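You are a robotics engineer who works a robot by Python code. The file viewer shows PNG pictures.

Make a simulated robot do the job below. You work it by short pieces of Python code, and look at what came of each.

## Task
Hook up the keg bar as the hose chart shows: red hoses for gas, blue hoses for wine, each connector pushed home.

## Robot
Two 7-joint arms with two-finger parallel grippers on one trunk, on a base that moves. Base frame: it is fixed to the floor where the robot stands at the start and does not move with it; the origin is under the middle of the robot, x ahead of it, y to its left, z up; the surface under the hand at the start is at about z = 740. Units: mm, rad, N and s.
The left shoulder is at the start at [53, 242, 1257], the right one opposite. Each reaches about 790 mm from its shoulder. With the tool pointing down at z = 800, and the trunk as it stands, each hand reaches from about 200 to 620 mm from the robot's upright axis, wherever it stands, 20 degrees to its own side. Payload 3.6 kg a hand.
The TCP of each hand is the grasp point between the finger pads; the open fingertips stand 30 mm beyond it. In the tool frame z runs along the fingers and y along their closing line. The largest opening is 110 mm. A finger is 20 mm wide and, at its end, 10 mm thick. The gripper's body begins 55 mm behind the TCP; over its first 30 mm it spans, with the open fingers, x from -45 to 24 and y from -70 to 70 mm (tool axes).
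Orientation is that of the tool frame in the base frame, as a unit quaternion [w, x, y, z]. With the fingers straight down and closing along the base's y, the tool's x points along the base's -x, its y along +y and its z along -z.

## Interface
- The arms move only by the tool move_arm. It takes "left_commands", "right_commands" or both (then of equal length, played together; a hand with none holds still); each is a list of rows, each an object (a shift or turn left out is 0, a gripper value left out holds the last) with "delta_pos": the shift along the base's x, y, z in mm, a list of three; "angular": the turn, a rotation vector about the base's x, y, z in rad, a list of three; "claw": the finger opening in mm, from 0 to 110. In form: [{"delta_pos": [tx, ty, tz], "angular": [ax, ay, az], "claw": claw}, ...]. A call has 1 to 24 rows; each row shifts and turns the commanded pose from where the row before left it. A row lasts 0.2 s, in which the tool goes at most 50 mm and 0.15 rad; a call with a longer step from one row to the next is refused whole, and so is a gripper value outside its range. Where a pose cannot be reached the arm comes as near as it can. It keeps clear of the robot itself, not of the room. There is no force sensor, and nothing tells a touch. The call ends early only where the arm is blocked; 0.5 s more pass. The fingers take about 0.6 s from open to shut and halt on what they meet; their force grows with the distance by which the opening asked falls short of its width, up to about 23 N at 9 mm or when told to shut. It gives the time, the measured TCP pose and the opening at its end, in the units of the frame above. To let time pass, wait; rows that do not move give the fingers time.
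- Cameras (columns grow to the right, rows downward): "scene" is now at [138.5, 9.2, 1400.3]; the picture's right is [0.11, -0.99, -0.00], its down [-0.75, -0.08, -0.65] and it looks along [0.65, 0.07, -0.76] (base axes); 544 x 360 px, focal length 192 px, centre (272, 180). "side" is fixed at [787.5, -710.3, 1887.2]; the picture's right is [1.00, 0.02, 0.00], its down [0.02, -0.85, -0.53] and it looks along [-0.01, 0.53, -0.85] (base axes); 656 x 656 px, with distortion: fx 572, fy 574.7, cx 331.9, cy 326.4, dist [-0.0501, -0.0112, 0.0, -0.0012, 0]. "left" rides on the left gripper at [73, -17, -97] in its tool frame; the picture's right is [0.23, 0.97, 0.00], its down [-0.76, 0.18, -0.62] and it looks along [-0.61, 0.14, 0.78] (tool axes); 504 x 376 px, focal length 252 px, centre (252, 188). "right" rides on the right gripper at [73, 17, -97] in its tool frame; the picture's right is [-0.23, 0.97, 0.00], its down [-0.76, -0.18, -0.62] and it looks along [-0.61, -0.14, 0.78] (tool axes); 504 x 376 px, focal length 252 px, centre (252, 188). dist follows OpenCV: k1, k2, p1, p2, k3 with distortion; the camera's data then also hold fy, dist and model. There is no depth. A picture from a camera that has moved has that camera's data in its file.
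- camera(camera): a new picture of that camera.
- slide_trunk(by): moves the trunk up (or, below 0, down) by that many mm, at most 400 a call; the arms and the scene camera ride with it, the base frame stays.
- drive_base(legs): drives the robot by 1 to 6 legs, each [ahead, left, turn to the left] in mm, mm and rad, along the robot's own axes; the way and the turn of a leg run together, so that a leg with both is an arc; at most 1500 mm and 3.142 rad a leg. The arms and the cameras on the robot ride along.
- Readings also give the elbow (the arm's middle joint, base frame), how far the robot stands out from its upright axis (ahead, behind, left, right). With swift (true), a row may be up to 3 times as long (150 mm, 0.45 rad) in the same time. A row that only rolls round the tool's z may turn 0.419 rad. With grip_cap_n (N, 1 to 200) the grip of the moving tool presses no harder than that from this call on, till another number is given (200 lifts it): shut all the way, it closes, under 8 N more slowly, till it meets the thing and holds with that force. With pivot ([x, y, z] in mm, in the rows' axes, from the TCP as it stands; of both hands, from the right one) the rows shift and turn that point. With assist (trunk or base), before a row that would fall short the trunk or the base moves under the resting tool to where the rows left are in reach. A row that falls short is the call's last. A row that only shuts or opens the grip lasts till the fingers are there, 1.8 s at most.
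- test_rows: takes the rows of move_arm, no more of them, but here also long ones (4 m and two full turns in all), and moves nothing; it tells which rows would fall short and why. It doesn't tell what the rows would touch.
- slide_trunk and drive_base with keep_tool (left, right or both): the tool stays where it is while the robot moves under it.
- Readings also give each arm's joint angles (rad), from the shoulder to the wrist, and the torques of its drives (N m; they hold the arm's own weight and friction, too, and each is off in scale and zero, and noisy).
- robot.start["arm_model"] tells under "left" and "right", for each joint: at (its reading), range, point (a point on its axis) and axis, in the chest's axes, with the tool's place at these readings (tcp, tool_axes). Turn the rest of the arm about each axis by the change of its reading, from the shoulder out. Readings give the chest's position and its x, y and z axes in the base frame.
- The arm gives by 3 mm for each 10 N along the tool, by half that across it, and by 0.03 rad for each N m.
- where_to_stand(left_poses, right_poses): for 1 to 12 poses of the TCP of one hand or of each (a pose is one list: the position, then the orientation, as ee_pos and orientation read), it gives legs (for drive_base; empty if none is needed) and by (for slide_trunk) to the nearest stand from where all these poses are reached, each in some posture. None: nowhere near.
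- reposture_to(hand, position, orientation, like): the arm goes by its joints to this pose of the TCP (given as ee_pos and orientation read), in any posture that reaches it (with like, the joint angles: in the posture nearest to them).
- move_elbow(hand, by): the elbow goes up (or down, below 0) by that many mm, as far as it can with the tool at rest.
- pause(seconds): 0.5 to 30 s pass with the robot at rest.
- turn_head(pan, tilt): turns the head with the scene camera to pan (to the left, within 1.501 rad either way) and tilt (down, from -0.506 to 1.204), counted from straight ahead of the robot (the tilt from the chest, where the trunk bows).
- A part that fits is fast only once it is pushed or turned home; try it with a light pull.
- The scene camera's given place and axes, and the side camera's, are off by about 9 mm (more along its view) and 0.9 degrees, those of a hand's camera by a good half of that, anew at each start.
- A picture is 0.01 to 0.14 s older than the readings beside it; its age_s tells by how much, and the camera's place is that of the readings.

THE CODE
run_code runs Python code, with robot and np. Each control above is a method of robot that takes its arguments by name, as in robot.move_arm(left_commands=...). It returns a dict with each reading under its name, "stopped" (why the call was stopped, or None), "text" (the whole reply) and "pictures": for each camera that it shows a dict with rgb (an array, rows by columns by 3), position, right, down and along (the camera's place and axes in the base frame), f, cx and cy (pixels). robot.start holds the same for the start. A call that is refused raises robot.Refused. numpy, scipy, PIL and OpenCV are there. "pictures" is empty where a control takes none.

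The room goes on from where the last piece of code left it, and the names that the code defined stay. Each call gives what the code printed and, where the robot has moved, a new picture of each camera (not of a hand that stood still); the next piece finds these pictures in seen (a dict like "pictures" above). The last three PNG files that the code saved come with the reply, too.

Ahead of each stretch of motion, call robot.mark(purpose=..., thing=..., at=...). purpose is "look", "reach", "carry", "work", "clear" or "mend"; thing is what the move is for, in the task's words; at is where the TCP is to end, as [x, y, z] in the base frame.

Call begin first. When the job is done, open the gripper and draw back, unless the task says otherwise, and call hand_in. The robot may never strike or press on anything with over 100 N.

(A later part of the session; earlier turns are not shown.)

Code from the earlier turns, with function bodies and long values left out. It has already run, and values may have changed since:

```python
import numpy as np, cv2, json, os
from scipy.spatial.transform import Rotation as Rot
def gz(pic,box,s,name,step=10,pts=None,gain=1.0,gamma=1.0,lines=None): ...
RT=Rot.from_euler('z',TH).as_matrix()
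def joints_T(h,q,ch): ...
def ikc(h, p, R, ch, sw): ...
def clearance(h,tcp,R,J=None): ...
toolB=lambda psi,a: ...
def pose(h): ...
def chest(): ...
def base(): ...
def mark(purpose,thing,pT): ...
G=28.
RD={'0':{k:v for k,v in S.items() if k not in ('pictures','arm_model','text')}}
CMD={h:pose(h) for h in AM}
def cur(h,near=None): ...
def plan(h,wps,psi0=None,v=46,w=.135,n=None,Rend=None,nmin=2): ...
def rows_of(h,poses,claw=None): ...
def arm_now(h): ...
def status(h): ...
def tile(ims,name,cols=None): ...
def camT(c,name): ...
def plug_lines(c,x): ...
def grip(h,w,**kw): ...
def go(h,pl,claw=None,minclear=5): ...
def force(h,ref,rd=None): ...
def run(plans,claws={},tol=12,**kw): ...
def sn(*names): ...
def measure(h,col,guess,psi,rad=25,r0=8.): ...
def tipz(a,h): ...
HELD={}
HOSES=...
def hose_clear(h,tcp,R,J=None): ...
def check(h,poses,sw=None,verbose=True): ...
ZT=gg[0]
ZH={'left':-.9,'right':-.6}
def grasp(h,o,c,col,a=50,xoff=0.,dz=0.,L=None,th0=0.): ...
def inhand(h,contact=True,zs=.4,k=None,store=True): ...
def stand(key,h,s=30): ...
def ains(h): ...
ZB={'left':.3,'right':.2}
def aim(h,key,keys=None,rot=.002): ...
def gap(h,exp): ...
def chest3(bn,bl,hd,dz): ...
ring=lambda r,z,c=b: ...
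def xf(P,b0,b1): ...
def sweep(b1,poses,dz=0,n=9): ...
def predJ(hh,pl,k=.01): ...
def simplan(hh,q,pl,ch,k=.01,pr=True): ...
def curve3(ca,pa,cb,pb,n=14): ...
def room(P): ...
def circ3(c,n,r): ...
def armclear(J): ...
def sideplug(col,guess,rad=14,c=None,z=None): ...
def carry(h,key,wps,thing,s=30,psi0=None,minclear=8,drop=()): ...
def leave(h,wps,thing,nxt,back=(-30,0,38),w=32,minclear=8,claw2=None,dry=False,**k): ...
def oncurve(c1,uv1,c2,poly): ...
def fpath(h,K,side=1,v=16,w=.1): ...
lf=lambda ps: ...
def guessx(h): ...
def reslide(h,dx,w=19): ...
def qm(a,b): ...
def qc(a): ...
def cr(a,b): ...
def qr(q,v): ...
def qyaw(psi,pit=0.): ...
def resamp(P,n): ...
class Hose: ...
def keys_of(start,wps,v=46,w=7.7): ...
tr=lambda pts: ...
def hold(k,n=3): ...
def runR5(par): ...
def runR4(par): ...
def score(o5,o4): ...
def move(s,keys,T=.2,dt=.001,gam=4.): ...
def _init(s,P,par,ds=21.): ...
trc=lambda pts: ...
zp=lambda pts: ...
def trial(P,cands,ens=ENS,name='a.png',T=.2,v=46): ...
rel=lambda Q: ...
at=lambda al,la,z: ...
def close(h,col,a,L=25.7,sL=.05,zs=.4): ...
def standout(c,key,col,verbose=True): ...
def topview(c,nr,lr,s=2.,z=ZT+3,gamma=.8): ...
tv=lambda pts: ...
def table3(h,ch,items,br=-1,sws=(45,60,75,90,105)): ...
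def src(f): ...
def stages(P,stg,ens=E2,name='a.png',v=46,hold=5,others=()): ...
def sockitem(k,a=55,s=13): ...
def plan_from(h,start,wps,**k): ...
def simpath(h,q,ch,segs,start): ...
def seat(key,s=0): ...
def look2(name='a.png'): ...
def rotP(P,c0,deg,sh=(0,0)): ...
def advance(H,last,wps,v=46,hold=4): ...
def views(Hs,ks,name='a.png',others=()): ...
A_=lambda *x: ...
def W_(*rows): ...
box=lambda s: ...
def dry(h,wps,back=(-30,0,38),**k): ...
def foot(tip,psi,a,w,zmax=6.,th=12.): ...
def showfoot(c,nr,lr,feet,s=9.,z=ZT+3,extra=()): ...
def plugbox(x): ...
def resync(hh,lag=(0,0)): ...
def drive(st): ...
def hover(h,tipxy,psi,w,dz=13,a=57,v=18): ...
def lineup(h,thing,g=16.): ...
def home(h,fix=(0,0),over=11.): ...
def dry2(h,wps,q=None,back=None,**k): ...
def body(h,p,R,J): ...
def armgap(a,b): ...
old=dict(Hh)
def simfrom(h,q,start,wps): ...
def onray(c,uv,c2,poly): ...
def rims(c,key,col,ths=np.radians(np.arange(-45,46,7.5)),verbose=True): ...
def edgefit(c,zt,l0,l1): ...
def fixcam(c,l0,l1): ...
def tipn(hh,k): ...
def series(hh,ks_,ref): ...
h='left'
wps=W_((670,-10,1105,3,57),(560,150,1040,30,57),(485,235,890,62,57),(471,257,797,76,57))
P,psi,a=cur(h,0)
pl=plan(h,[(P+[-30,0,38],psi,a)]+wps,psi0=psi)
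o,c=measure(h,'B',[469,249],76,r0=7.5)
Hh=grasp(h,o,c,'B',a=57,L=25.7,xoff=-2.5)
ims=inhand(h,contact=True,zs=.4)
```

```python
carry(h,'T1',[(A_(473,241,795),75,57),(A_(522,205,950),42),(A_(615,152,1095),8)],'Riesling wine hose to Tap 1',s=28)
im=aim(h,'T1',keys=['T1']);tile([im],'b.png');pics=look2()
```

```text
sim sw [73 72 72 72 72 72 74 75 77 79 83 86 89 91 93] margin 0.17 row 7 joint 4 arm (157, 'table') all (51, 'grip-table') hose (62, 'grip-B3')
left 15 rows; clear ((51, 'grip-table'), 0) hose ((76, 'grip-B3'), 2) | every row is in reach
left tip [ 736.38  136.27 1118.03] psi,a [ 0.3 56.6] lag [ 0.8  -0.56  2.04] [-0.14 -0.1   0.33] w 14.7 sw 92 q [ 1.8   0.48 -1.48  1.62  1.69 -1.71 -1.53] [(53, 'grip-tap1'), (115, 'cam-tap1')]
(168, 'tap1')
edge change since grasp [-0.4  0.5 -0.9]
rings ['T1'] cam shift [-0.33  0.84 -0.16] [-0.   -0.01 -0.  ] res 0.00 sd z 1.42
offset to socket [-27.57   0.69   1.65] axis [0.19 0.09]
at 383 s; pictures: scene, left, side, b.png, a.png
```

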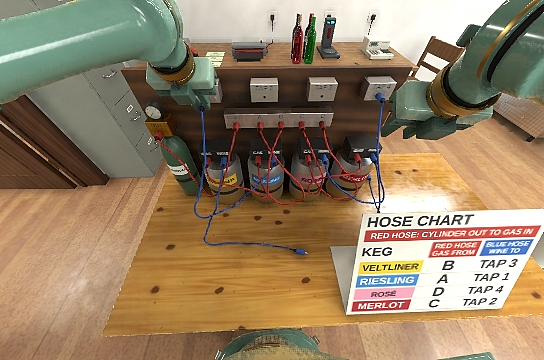

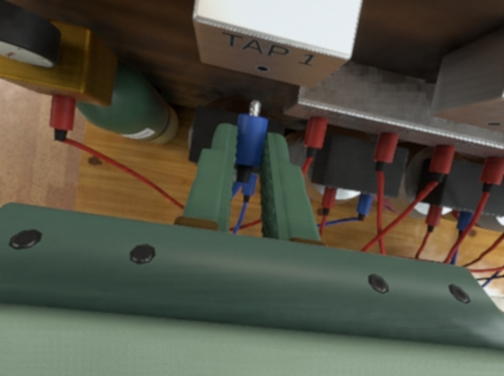

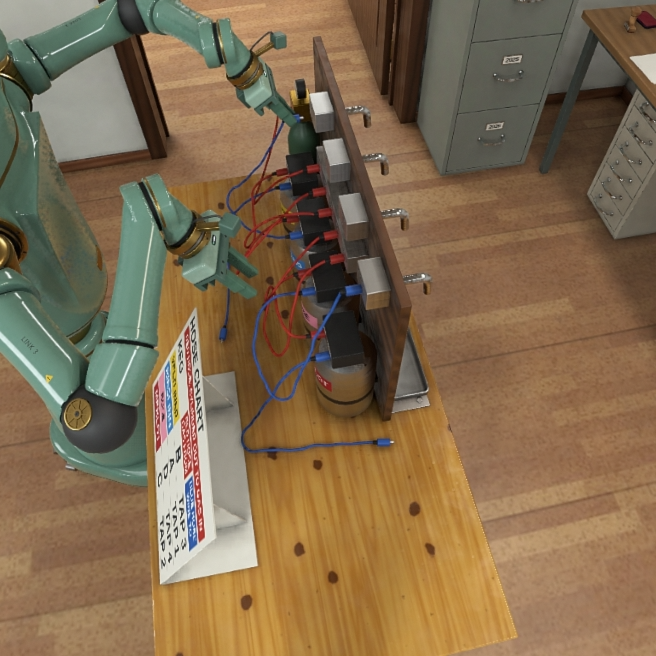

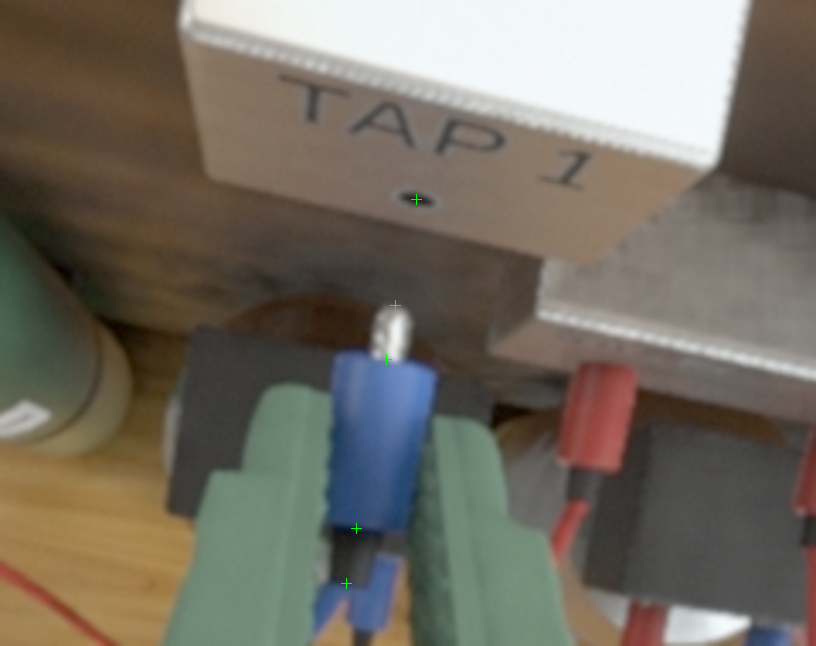

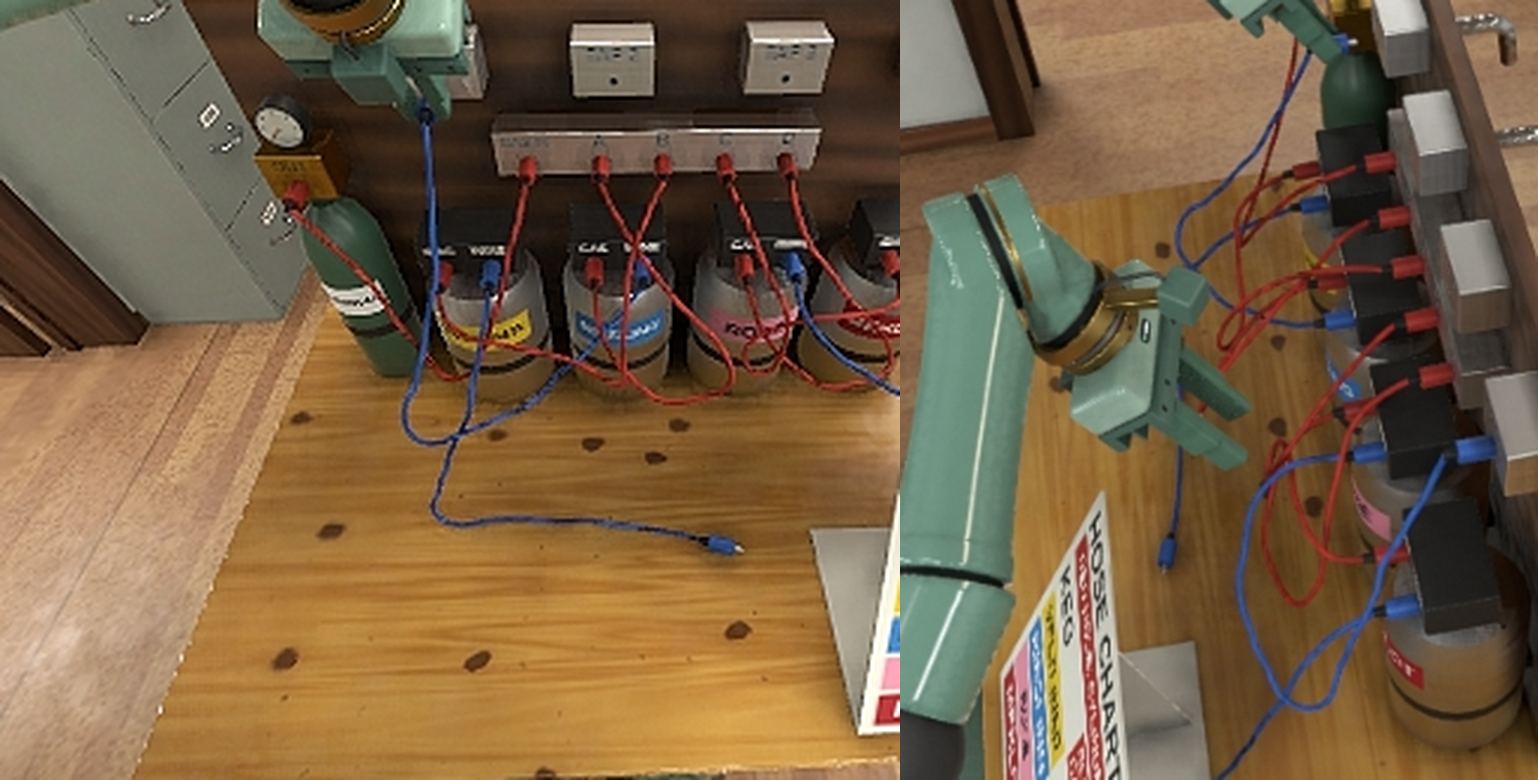

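```python
def lineup2(h,thing,dl,dz,g=16.):
    Hh=HELD[h];e=Hh['err'].copy();p0,R0=CMD[h];dx=-e[0]-g;lat=A_(0,dl,dz);m0=pose(h)[0]
    mark('work',thing,p0+lat+[-e[0],0,0])
    run({h:[(p0+lat*s+[dx*t,0,0],R0) for s,t in((.6,.45),(1,1))]})
    rd=e+pose(h)[0]-m0;gg,q,F=gap(h,g);print('by readings',rd);Hh['now']=np.array([(gg[0]+rd[0])/2 if q<.8 else gg[0],gg[1] if q>.75 else (gg[1]+rd[1])/2,rd[2]]);return gg,q
gg,q=lineup2(h,'Riesling wine hose into Tap 1',-.6,-.5);print(Hh['now'])
if abs(Hh['now'][1])<1.3 and abs(Hh['now'][2])<1.5 and q>.7: home(h,fix=(-.6*Hh['now'][1],-.6*Hh['now'][2]))
```

```text
front-socket [-15.98  -0.31  -0.39] match 0.95 force [ 0.4 -0.6  0.5] lag [ 0.6 -0.8 -0.4] slip [ 0.2 -0.1 -0. ]
by readings [-16.19  -0.11  -1.25]
[-15.98  -0.31  -1.25]
front-socket [-3.35  0.26  0.54] match 0.89 force [10.1 -2.6  2.6] lag [-2.8 -0.8  1.4] slip [ 0.4 -0.1  0. ]
front-socket [-0.05  0.28  0.25] match 0.86 force [24.4 -4.1  2.3] lag [-9.3 -0.8  0.1] slip [ 0.  -0.2 -0. ]
front-socket [-0.1   0.28  0.3 ] match 0.85 force [ 4.  -3.1 -0.3] lag [ 1.6 -0.2  1.7] slip [ 0.2 -0.3 -0.1]
left tip [ 764.57  136.29 1117.84] psi,a [ 0.3 56.9] lag [ 1.57 -0.18  1.69] [0.04 0.24 0.25] w 14.7 sw 93 q [ 1.78  0.42 -1.46  1.48  1.67 -1.68 -1.63] [(20, 'grip-plugT1'), (101, 'wrist-tap1')]
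T1 [26.07 35.52]
at 387 s; pictures: scene, left, side, a.png
```

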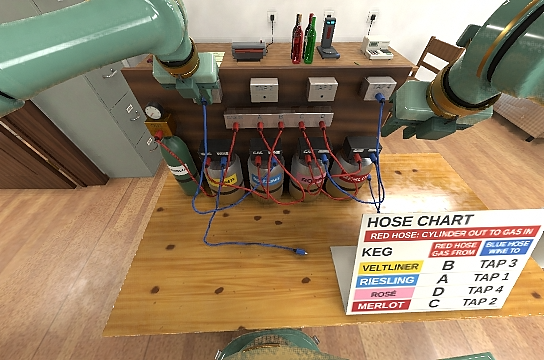

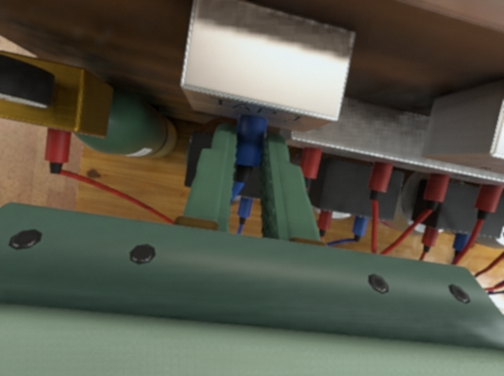

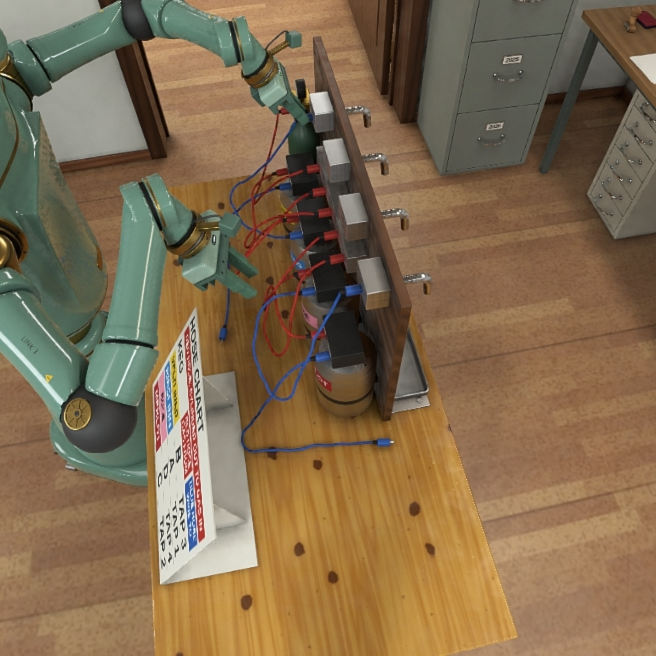

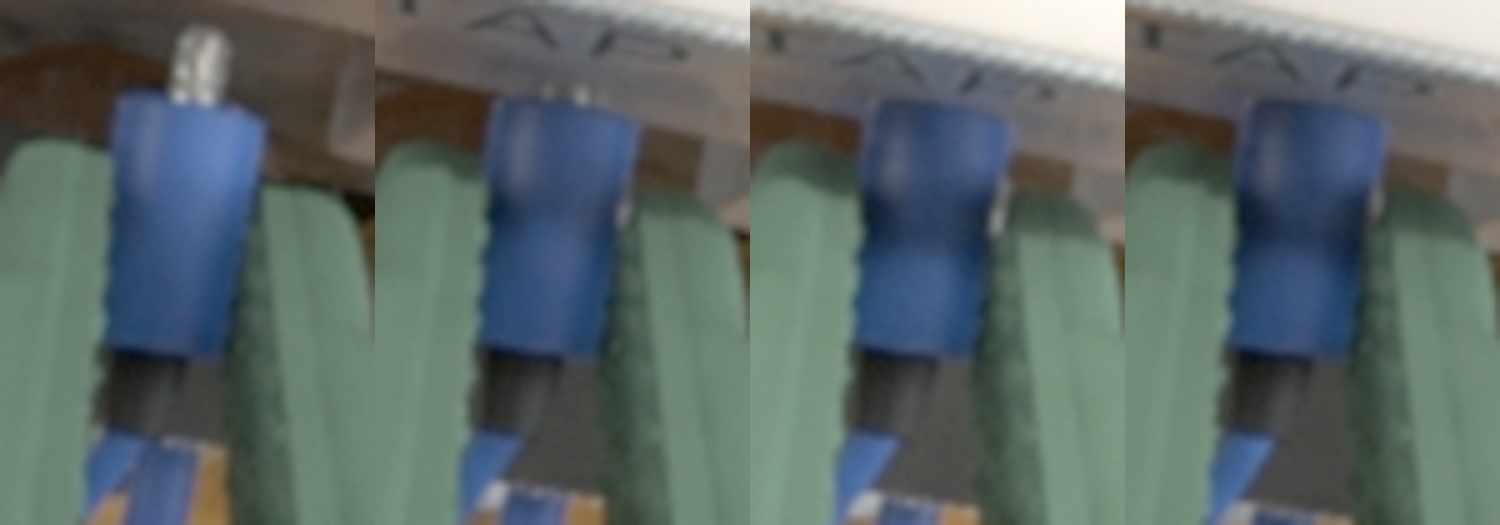

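```python
p=sn('scene','side');cs=camT(p['scene'],'scene');cd=camT(p['side'],'side')
a=gz(cs,(165,100,345,270),5.4,None,step=10,gamma=.8);b=gz(cd,(205,110,335,350),4.5,None,step=10,gamma=.7)
a.save('a.png');b.save('b.png')
topview(cs,(420,640),(-220,280),2.5,z=ZT+7).save('c.png')
```

```text
at 387 s; pictures: a.png, b.png, c.png
```

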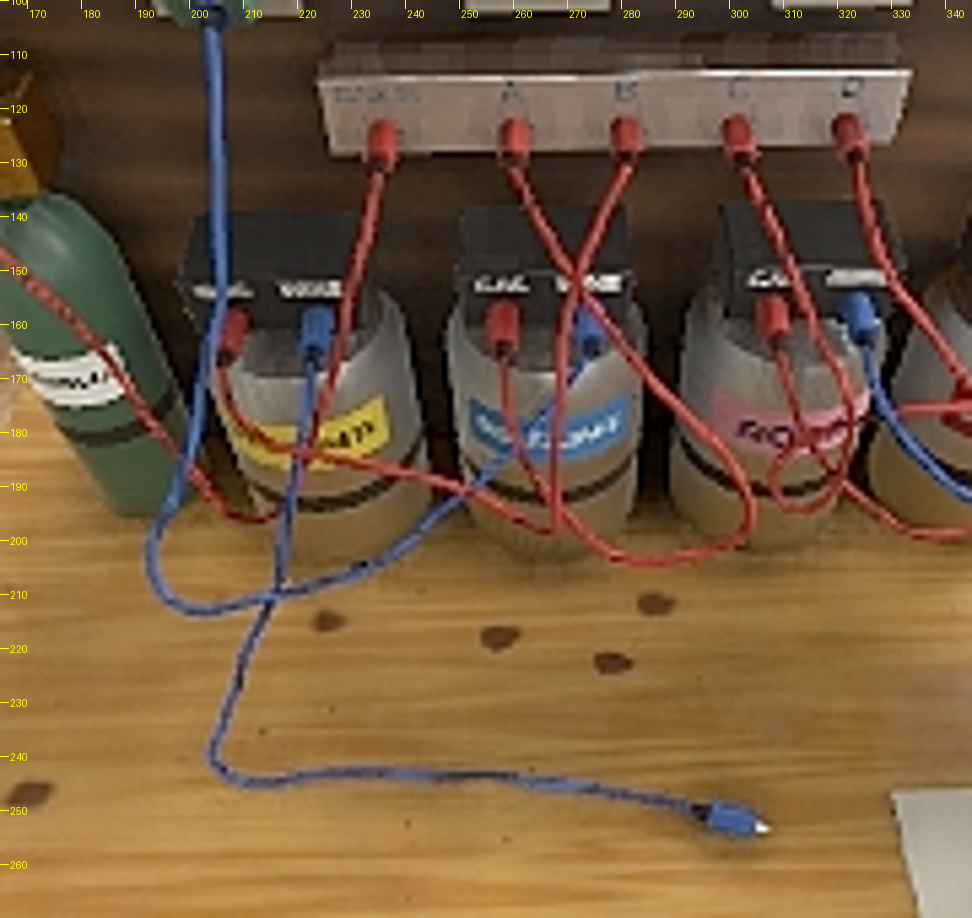

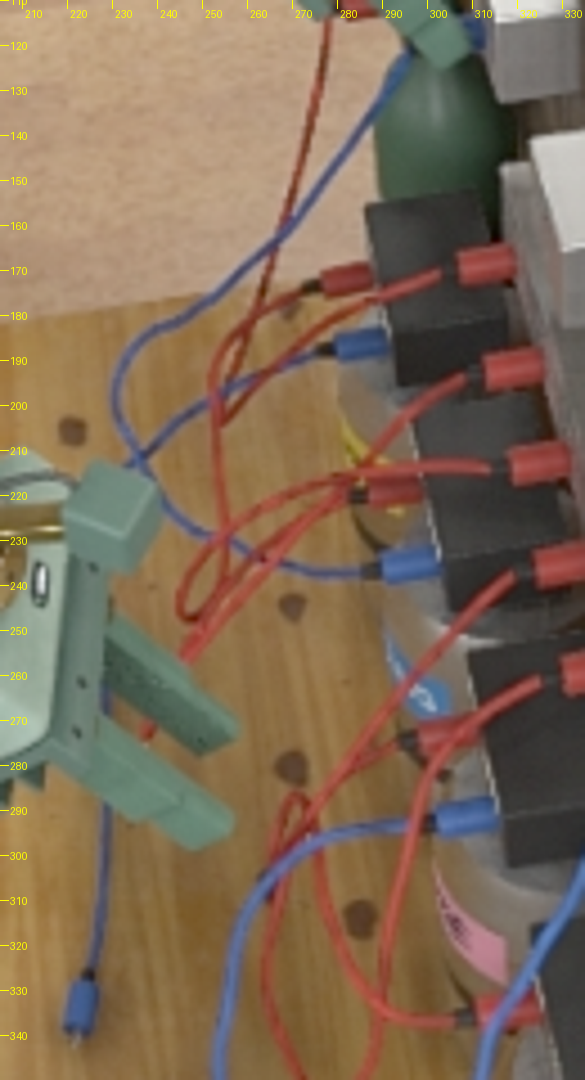

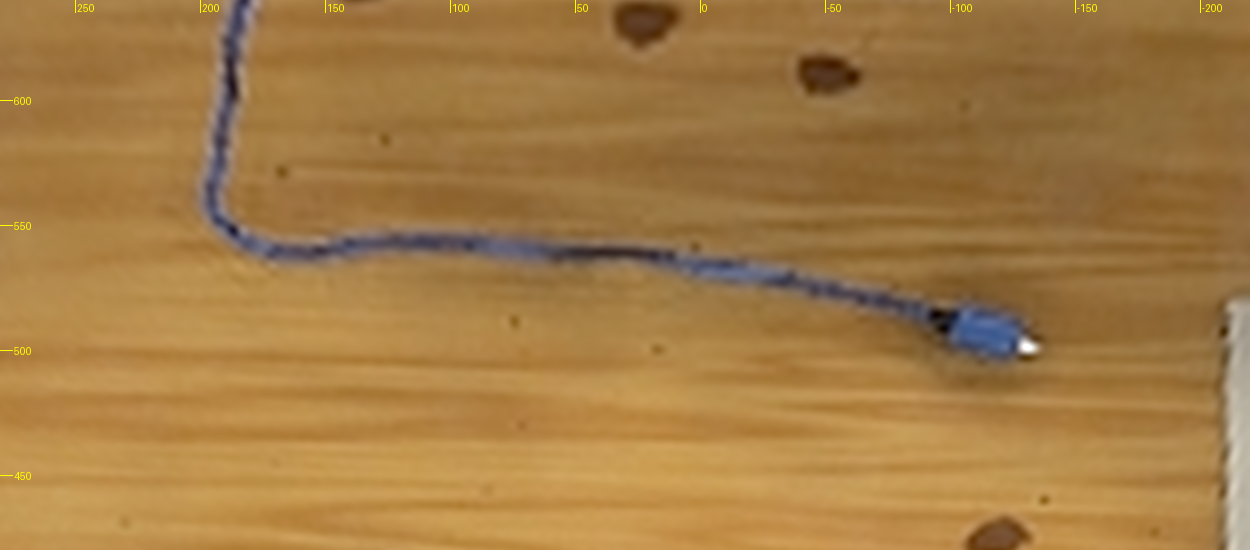

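```python
B1c=curve3(cs,[(204,105),(205,130),(206,152),(202,175),(197,192),(193,203),(197,212),(208,212),(222,208),(237,202),(250,192),(262,180),(272,167)],
 cd,[(296,122),(283,143),(268,162),(252,176),(238,183),(231,193),(231,204),(238,216),(247,226),(258,232),(271,236),(286,237)])
print(B1c.round());HOSES['B1']=B1c
h='right';qR=arm_now(h)[0];st=cur(h,0);ch=chest()
table3(h,ch,[('p%d'%ps,(507,-115,750),ps,a_) for ps in(-85,-95,-105) for a_ in (57,)])
for a_ in (50,57):
  for ps in (-85,-95,-105):
    R=toolB(ps,a_);tcp=A_(507,-115,750)-G*R[:,2];o=[x for x in ikc(h,tcp,R,ch,75) if x[0][5]<0];o=max(o,key=lambda x:x[1]);J=joints_T(h,o[0],ch)
    print(a_,ps,'m %.2f'%o[1],hose_clear(h,tcp,R,J)[:3],clearance(h,tcp,R,J)[:2],J[3].round(),J[5].round())
```

```text
[[ 743.  135. 1113.]
 [ 729.  139. 1085.]
 [ 709.  144. 1049.]
 [ 691.  143. 1028.]
 [ 666.  151.  993.]
 [ 638.  165.  957.]
 [ 610.  177.  936.]
 [ 581.  188.  897.]
 [ 576.  156.  890.]
 [ 589.  112.  889.]
 [ 608.   69.  893.]
 [ 630.   38.  903.]
 [ 654.    1.  927.]
 [ 684.  -30.  951.]]
p-85  d475  | m 0.01   92 chart | m 0.19   61 chart | m 0.40   26 chart | m 0.58  -10 chart | m 0.50  -29 chart
p-95  d488  | m 0.02   90 chart | m 0.21   60 chart | m 0.42   27 chart | m 0.57   -9 chart | m 0.51  -32 chart
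p-105 d499  | m 0.03   87 chart | m 0.23   59 chart | m 0.44   27 chart | m 0.57   -7 chart | m 0.53  -35 chart
50 -85 m 0.38 [(48, 'fore-A'), (57, 'grip-A'), (57, 'wrist-A')] [(30, 'grip-table'), (31, 'fore-chart')] [ 497. -203. 1096.] [495.  25. 917.]
50 -95 m 0.40 [(37, 'fore-A'), (40, 'fore-R1'), (40, 'wrist-A')] [(30, 'grip-table'), (31, 'fore-chart')] [ 497. -203. 1095.] [519.  25. 917.]
50 -105 m 0.42 [(19, 'fore-R1'), (20, 'fore-A'), (20, 'wrist-R1')] [(30, 'fore-chart'), (30, 'grip-table')] [ 496. -204. 1094.] [543.  20. 917.]
57 -85 m 0.40 [(43, 'fore-A'), (47, 'wrist-A'), (52, 'grip-A')] [(26, 'fore-chart'), (34, 'grip-table')] [ 504. -228. 1107.] [497.   3. 933.]
57 -95 m 0.42 [(31, 'wrist-A'), (32, 'fore-A'), (38, 'wrist-R1')] [(27, 'fore-chart'), (34, 'grip-table')] [ 504. -228. 1106.] [517.   3. 933.]
57 -105 m 0.44 [(13, 'wrist-A'), (18, 'wrist-R1'), (20, 'fore-A')] [(27, 'fore-chart'), (34, 'grip-table')] [ 504. -230. 1105.] [538.  -0. 933.]
at 387 s; pictures: none, as the robot has not moved
```

```python
cands={'1':W_((560,-200,1100,-40,57),(490,-150,1010,-75,57),(480,-128,880,-92,57),(503,-125,797,-98,57)),
 '2':W_((540,-180,1110,-50,57),(475,-130,1020,-85,57),(475,-125,880,-95,57),(503,-125,797,-98,57)),
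 '3':W_((550,-215,1105,-60,57),(490,-150,1040,-90,57),(480,-125,900,-97,57),(503,-125,797,-98,57))}
for nm,w in cands.items():
    print(nm);pl,qs=dry2(h,w)
    simpath(h,qs[-1],ch,[('down',W_((507,-113,750,-100,57))),('T3',W_((500,-112,800,-97,57),(490,-100,900,-85,57),(520,-115,1030,-55,57),(620,-155,1110,-12,57),(735,-164,1116,0,56),(765,-164,1116,0,56)))],w[-1])
```

```text
1
sim sw [104 100  94  87  81  76  72  69  67  68  69  71  73  75  75] margin 0.14 row 2 joint 4 arm (46, 'chart') all (46, 'fore-chart') hose (10, 'grip-A')
right 15 rows; clear ((-20, 'fore-chart'), 14) hose ((10, 'grip-A'), 13) | every row is in reach
[(162, 138), (169, 147), (188, 146), (210, 143), (226, 129), (230, 116), (225, 103), (215, 91), (200, 82), (176, 66), (145, 56), (113, 35), (80, 23), (59, 10), (46, 12)]
  down  rows  3 margin  0.47 (row 0 j3) sw  79 arm (19, 'chart') hose (20, 'grip-A')
  T3    rows 18 margin  0.22 (row 11 j4) sw 118 arm (32, 'chart') hose (9, 'grip-A')
2
sim sw [104 101  94  87  81  75  70  66  64  62  62  64  65  67  69  71  71] margin 0.14 row 2 joint 4 arm (55, 'chart') all (55, 'fore-chart') hose (11, 'grip-A')
right 17 rows; clear ((-20, 'fore-chart'), 16) hose ((11, 'grip-A'), 15) | every row is in reach
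[(163, 138), (171, 150), (192, 153), (218, 155), (236, 146), (248, 138), (255, 130), (256, 121), (251, 111), (240, 101), (217, 88), (184, 68), (151, 55), (118, 35), (87, 25), (66, 11), (55, 12)]
  down  rows  3 margin  0.41 (row 0 j3) sw  75 arm (29, 'chart') hose (20, 'grip-A')
  T3    rows 18 margin  0.22 (row 11 j4) sw 112 arm (41, 'chart') hose (9, 'grip-A')
3
sim sw [105 102  98  93  87  82  77  72  68  65  63  63  64  66  68  71  72  73] margin 0.16 row 1 joint 4 arm (51, 'chart') all (51, 'fore-chart') hose (8, 'grip-A')
right 18 rows; clear ((-20, 'fore-chart'), 17) hose ((8, 'grip-A'), 16) | every row is in reach
[(163, 134), (168, 139), (180, 146), (198, 145), (218, 145), (235, 144), (244, 144), (245, 143), (245, 133), (242, 120), (234, 105), (212, 84), (182, 64), (150, 48), (118, 30), (86, 18), (64, 8), (51, 12)]
  down  rows  3 margin  0.44 (row 0 j3) sw  76 arm (25, 'chart') hose (20, 'grip-A')
  T3    rows 18 margin  0.22 (row 11 j4) sw 115 arm (38, 'chart') hose (9, 'grip-A')
at 387 s; pictures: scene, side
```

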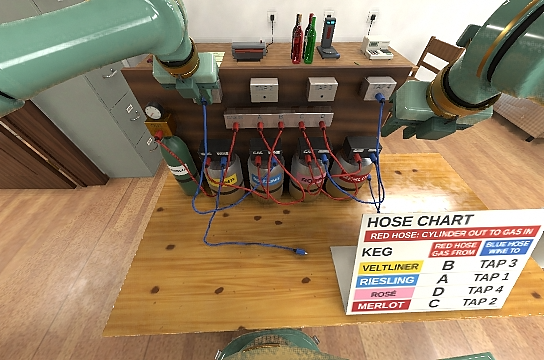

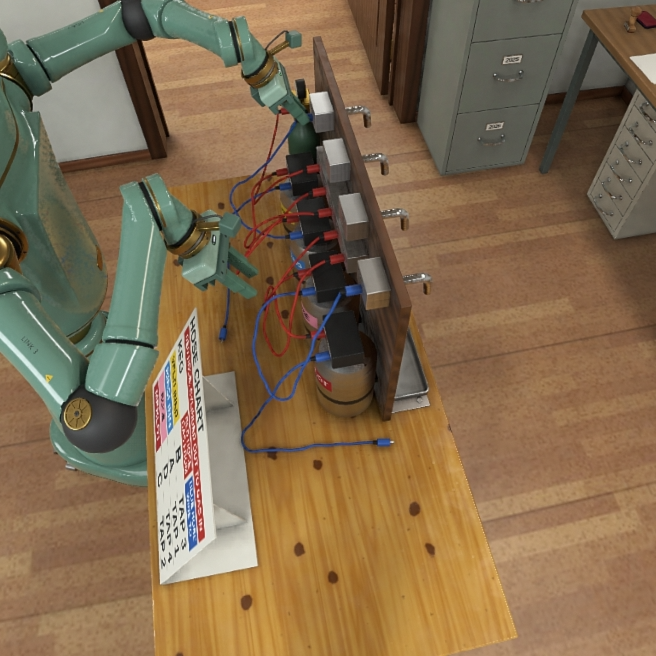

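```python
h='left';Hh=HELD[h]
wps=W_((670,220,1160,6,57),(610,360,1135,15,57))
P,psi,a=cur(h,0);pl=plan(h,[(P+[-30,0,38],psi,a)]+wps,psi0=psi);cl,ok=check(h,pl);simplan(h,arm_now(h)[0],pl,chest())
assert ok and cl>15
mark('clear','blue hose at Tap 1',pl[-1][0]);grip(h,24)
g,q,F=gap(h,0);standout(Hh['cnow'],'T1','B');rims(Hh['cnow'],'T1','B')
gz(Hh['cnow'],(170,70,350,200),6,'b.png',step=0,gamma=.7)
run({h:pl});status(h)
```

```text
left 9 rows; clear ((38, 'grip-plugT1'), 0) hose ((58, 'grip-B1'), 2) | every row is in reach
sim sw [93 92 91 92 92 94 95 96 97] margin 0.39 row 8 joint 4 arm (165, 'tap1') all (38, 'grip-plugT1') hose (39, 'grip-B1')
front-socket [ 0.21 -1.01  0.5 ] match 0.85 force [ 1.  -0.6 -0.6] lag [ 0.9 -2.2  1.7] slip [-0.2 -0.4 -0.4]
T1 [25.97 35.59]
T1 rear 26.07±0.08 front 0.15±0.11  mid 13.11 L 25.92
left tip [ 610.47  358.99 1136.42] psi,a [14.7 57. ] lag [ 0.41 -0.8   1.42] [-0.33 -0.11 -0.29] w 23.8 sw 96 q [ 1.87  1.2  -1.45  2.13  1.85 -1.83 -1.47] [(154, 'grip-reg'), (216, 'cam-reg')]
at 390 s; pictures: scene, left, side, b.png
```

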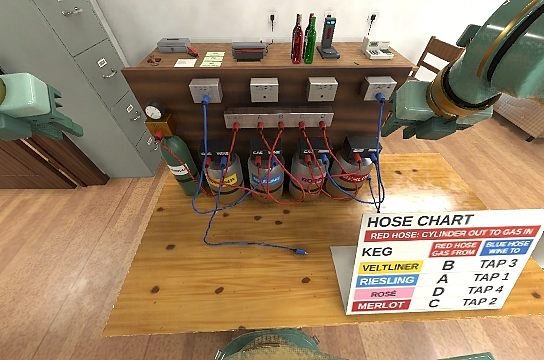

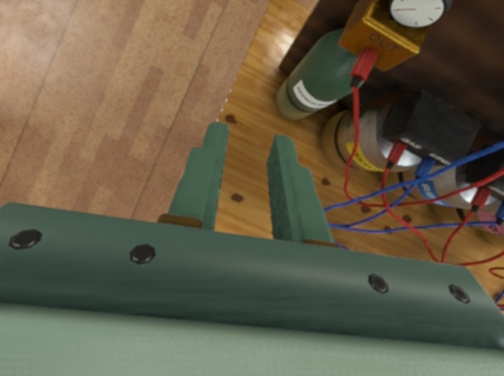

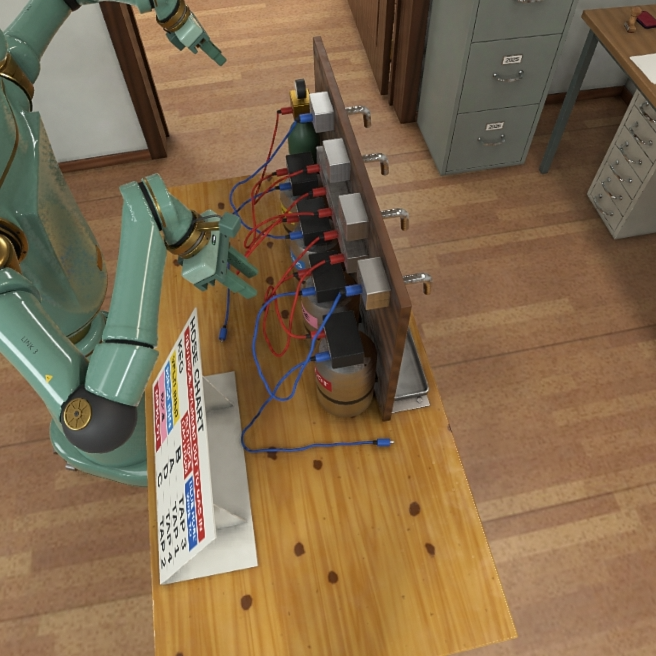

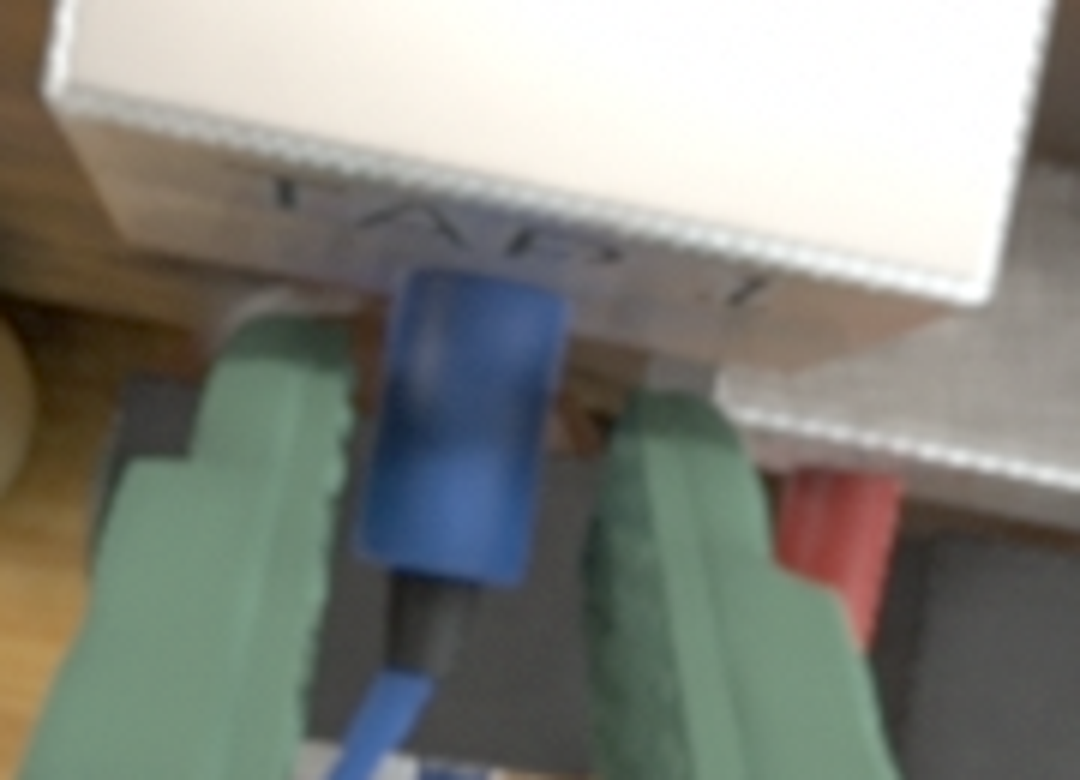

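```python
h='right'
w=W_((540,-180,1110,-50,57),(475,-130,1020,-85,57),(473,-125,885,-95,57),(497,-125,797,-98,57))
pl,qs=dry2(h,w)
txt=robot.test_rows(right_commands=rows_of(h,pl))['text'];assert txt.startswith('every row'),txt
mark('reach','free end of Veltliner wine hose',pl[-1][0])
run({h:pl},{h:34.});status(h);print(armclear(arm_now(h)[1]))
o,c=measure(h,'B',[507,-115],-103,r0=7.5)
gz(c,(170,70,340,230),5,'b.png',step=0,gamma=.8,lines=plug_lines(c,o['x']));pics=look2()
```

```text
sim sw [104 101  94  87  81  75  70  66  64  62  62  64  65  67  69  71  71] margin 0.14 row 2 joint 4 arm (55, 'chart') all (55, 'fore-chart') hose (15, 'grip-A')
right 17 rows; clear ((-21, 'fore-chart'), 16) hose ((15, 'grip-A'), 15) | every row is in reach
[(163, 138), (171, 150), (191, 153), (218, 155), (236, 146), (248, 138), (254, 130), (256, 121), (251, 111), (240, 101), (218, 88), (185, 70), (152, 57), (119, 37), (88, 27), (66, 15), (55, 15)]
right tip [ 497.04 -123.1   797.51] psi,a [-98.1  57. ] lag [0.03 1.89 0.52] [ 0.01 -0.09 -0.1 ] w 34.0 sw 74 q [ 1.45  0.16 -2.12  1.62  2.02 -1.91  0.83] [(50, 'fore-chart'), (71, 'cam-chart')]
(50, 'chart')
found P [ 506.22 -113.79  749.84] psi -105.5 pit 0.0 r 8.12 L 26.74 n [13, 13, 11, 11] rms 0.32
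at 394 s; pictures: scene, right, side, b.png, a.png
```

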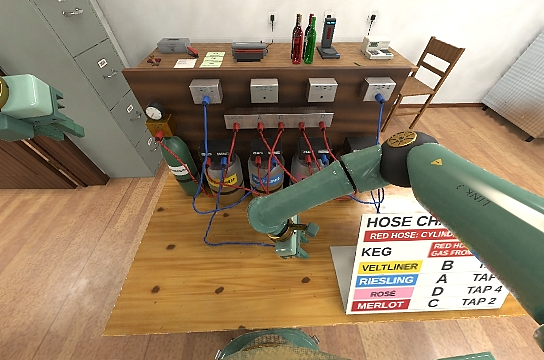

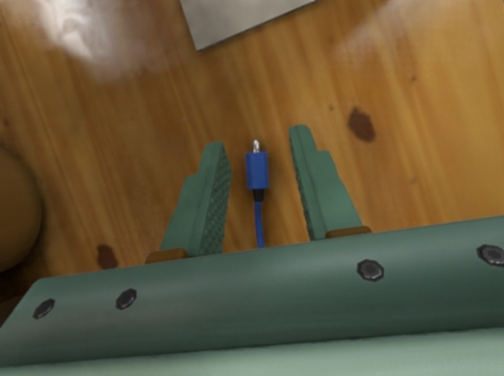

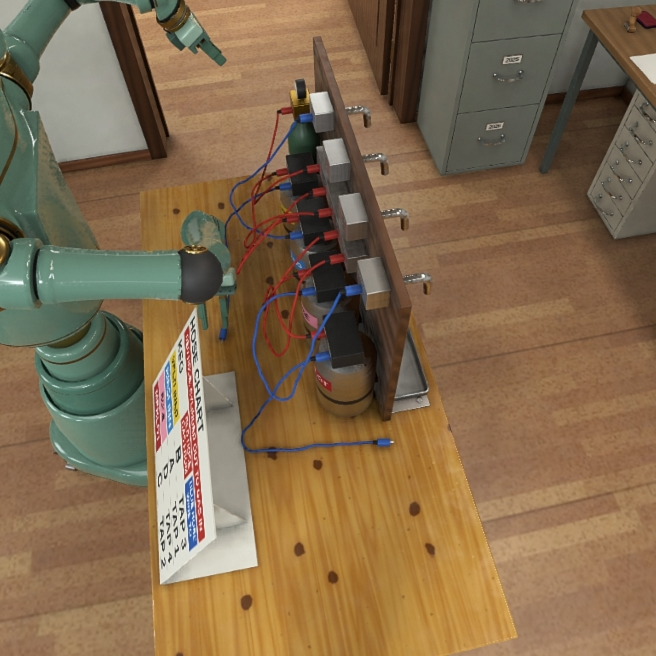

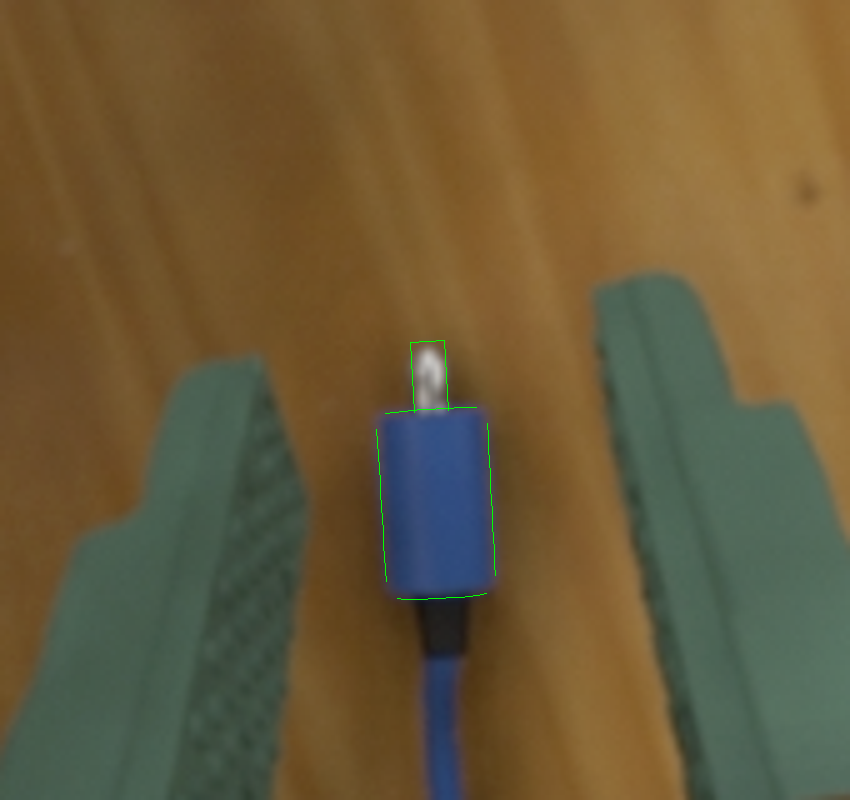

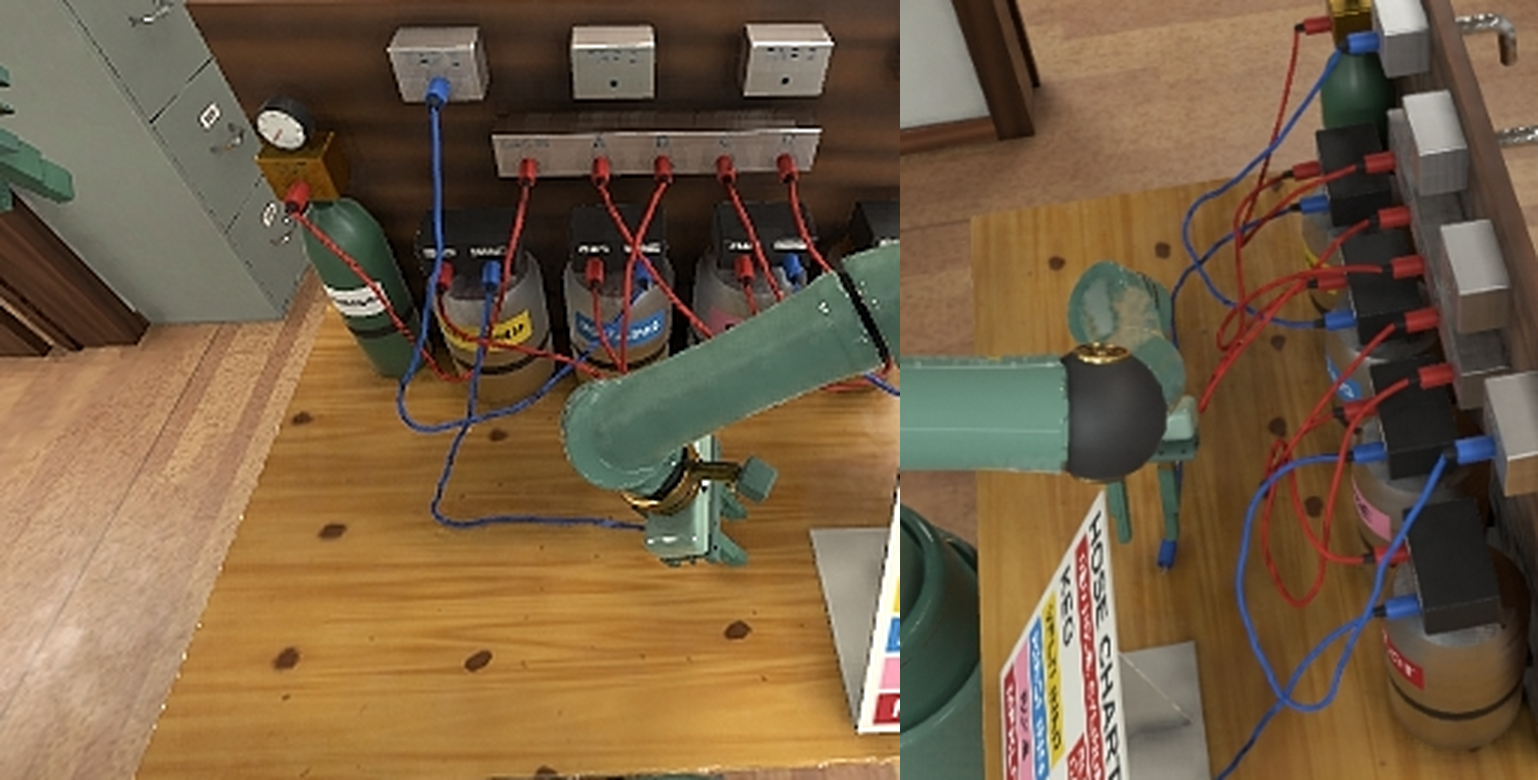

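```python
o['x'][3]=np.radians(-103.5)
Hh=grasp(h,o,c,'B',a=57,L=25.7,xoff=-2.5);print(armclear(arm_now(h)[1]))
guessx(h);ims=inhand(h,contact=True,zs=.4);print(Hh)
tile(ims,'a.png')
```

```text
right tip [ 505.81 -112.6   747.65] psi,a [-103.8   56.9] lag [-0.81  1.06 -1.35] [-0.14 -0.06 -0.34] w 14.6 sw 76 q [ 1.32  0.09 -2.11  1.37  1.98 -1.86  0.77] [(25, 'fore-chart'), (31, 'grip-table')]
(25, 'chart')
tilt fit x 1.19 z 0.77 pitch -2.1 L 25.70  pin z 0.09 res [-0.2  0.2 -0.5  0.6  0.2  0.  -0.1]
{'col': 'B', 'r': 7.475, 'L': np.float64(25.700951974406905), 'a': 57, 'x': np.float64(1.1856421632874512), 'th': np.float64(-0.035797717444174725), 'sL': 0.05, 'z': np.float64(0.7670754902344918), 'pic': '220', 'z0': np.float64(0.21123349706215322)}
at 396 s; pictures: scene, right, side, a.png
```

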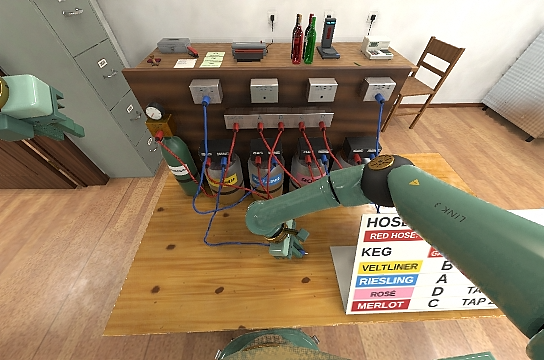

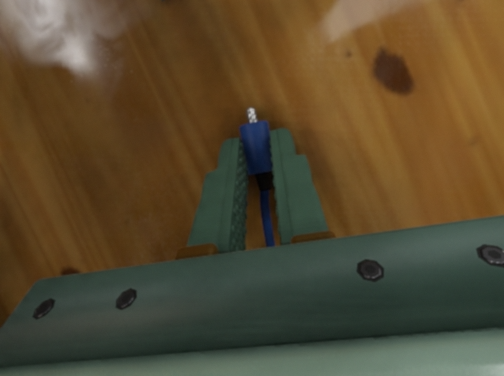

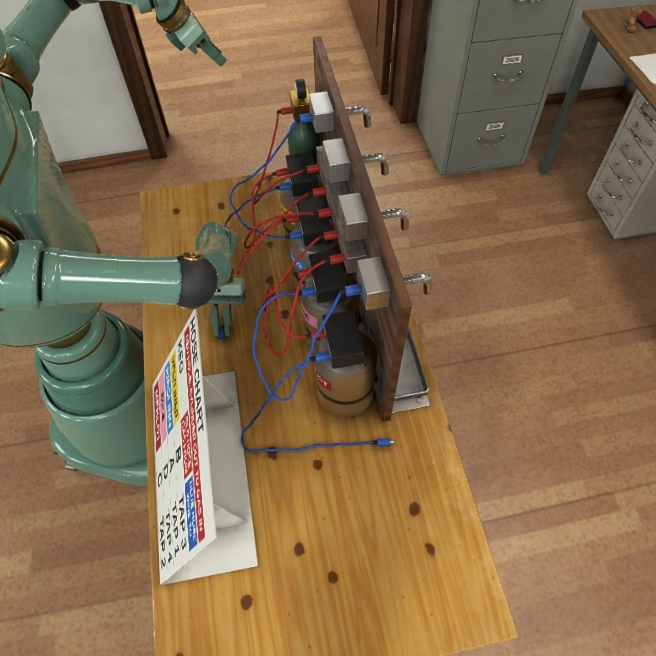

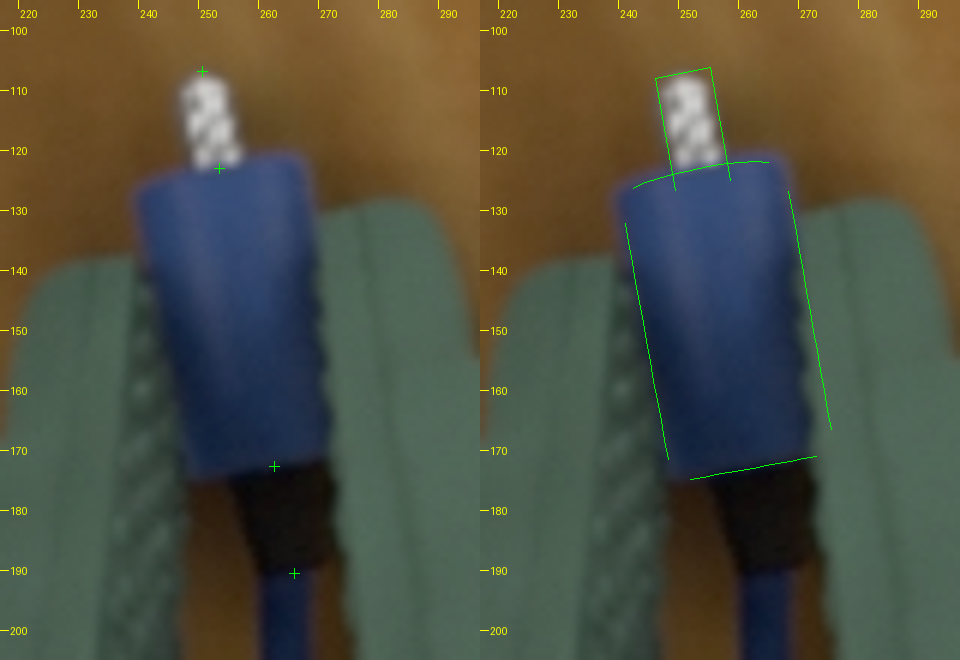

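```python
print('W1 grasp',tipn('right',old['pic']).round(2),old['x'],old['z'],old['th'],old.get('z0'),'now',tipn('right',Hh['pic']).round(2),ZH,ZB,tipz(57,'right'))
a1=ains(h);S0=stand('T3',h,28);B3old=HOSES.pop('B3')
for w in ([(A_(494,-110,800),-99,57),(A_(472,-100,900),-88,57),(A_(495,-110,1030),-62,a1),(A_(600,-150,1115),-16,a1),(S0,0,a1)],
          [(A_(494,-110,800),-101,57),(A_(472,-95,900),-92,57),(A_(500,-90,1030),-65,a1),(A_(610,-135,1120),-20,a1),(S0,0,a1)]):
    pl,qs=dry2(h,w);print([round(np.linalg.norm(p_+G*R_[:,2]-[684,112,958])) for p_,R_ in pl])
```

```text
W1 grasp [514.13 -96.02 747.83] 1.6724346912060344 0.7 -0.012217304763960306 1.0698508520863015 now [ 505.81 -112.6   747.65] {'left': -0.9, 'right': -0.6} {'left': 0.3, 'right': 0.2} 748.9637314860411
sim sw [ 76  75  73  71  69  67  65  65  66  68  72  77  83  91 101 109 114 116] margin 0.19 row 11 joint 4 arm (37, 'chart') all (37, 'fore-chart') hose (13, 'grip-A')
right 18 rows; clear ((36, 'fore-chart'), 0) hose ((27, 'grip-A'), 2) | every row is in reach
[(37, 23), (57, 13), (88, 27), (121, 49), (155, 65), (187, 63), (211, 73), (226, 79), (235, 87), (241, 96), (244, 106), (237, 114), (222, 120), (194, 122), (151, 106), (121, 82), (106, 71), (101, 70)]
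[346, 331, 318, 308, 300, 297, 298, 301, 304, 307, 312, 315, 318, 317, 314, 314, 318, 322]
sim sw [ 76  75  73  71  69  67  65  65  66  67  71  75  82  90 100 111 118 121] margin 0.30 row 12 joint 4 arm (37, 'chart') all (37, 'fore-chart') hose (11, 'grip-A')
right 18 rows; clear ((36, 'fore-chart'), 0) hose ((26, 'grip-A'), 2) | every row is in reach
[(37, 22), (57, 11), (88, 26), (123, 48), (157, 65), (189, 62), (214, 69), (231, 76), (241, 86), (245, 97), (244, 105), (239, 113), (226, 119), (202, 122), (159, 108), (117, 84), (93, 73), (85, 70)]
[346, 331, 317, 305, 295, 288, 284, 283, 283, 286, 291, 297, 302, 304, 305, 310, 317, 322]
at 396 s; pictures: scene, side
```

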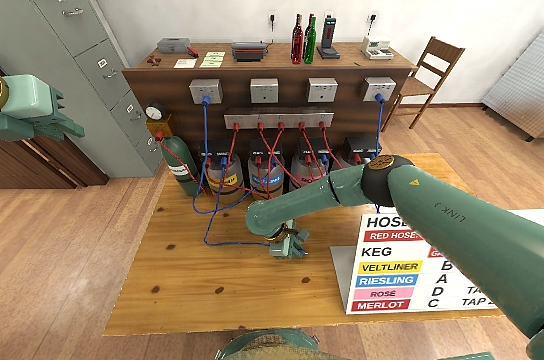

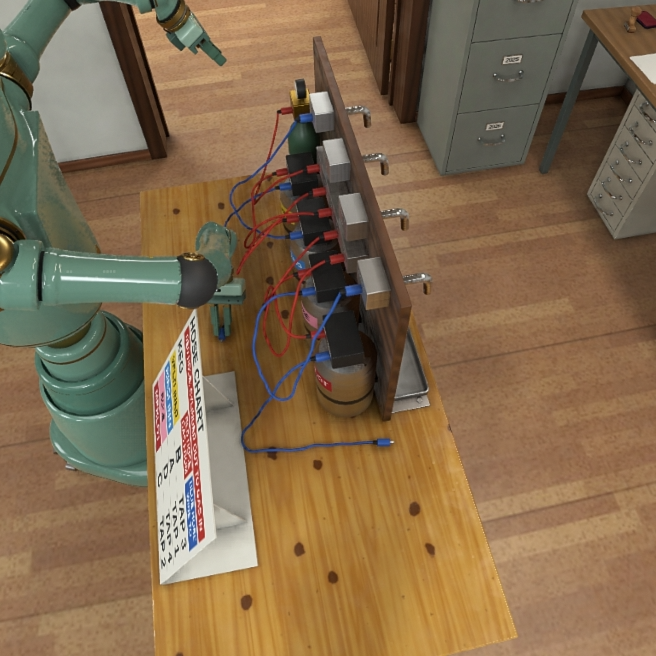

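```python
Hh['th']=np.radians(-1.5);Hh['z']=.7
a1=ains(h);S0=stand('T3',h,28)
w=[(A_(492,-110,800),-100,57),(A_(472,-98,900),-90,57),(A_(497,-100,1030),-63,a1),(A_(605,-142,1118),-18,a1),(S0,0,a1)]
pl,qs=dry2(h,w)
txt=robot.test_rows(right_commands=rows_of(h,pl))['text'];assert txt.startswith('every row'),txt
mark('carry','Veltliner wine hose to Tap 3',pl[-1][0]);run({h:pl});status(h);print(armclear(arm_now(h)[1]))
im=aim(h,'T3',keys=['T3']);tile([im],'b.png');pics=look2()
```

```text
sim sw [ 76  75  73  71  69  67  66  65  66  68  71  76  82  91 101 110 116 119] margin 0.25 row 12 joint 4 arm (36, 'chart') all (36, 'fore-chart') hose (14, 'grip-A')
right 18 rows; clear ((36, 'fore-chart'), 0) hose ((28, 'grip-A'), 2) | every row is in reach
[(36, 23), (57, 14), (88, 28), (122, 48), (156, 65), (187, 62), (211, 70), (227, 77), (238, 86), (244, 96), (244, 106), (238, 114), (225, 119), (199, 123), (156, 107), (120, 84), (101, 72), (94, 70)]
right tip [ 735.72 -162.92 1113.72] psi,a [-0.3 55.5] lag [-1.57  1.3  -1.18] [-0.19  0.02 -0.26] w 14.5 sw 119 q [ 1.37  0.6  -0.92  1.82  1.65 -2.23 -1.38] [(55, 'grip-tap3'), (95, 'upper-chart')]
(92, 'chart')
edge change since grasp [-0.4 -0.6 -0.2]
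rings ['T3'] cam shift [0.85 0.44 0.22] [ 0.01 -0.   -0.  ] res 0.00 sd z 1.42
offset to socket [-28.84   1.7   -1.17] axis [-0.22 -0.05]
at 401 s; pictures: scene, right, side, b.png, a.png
```

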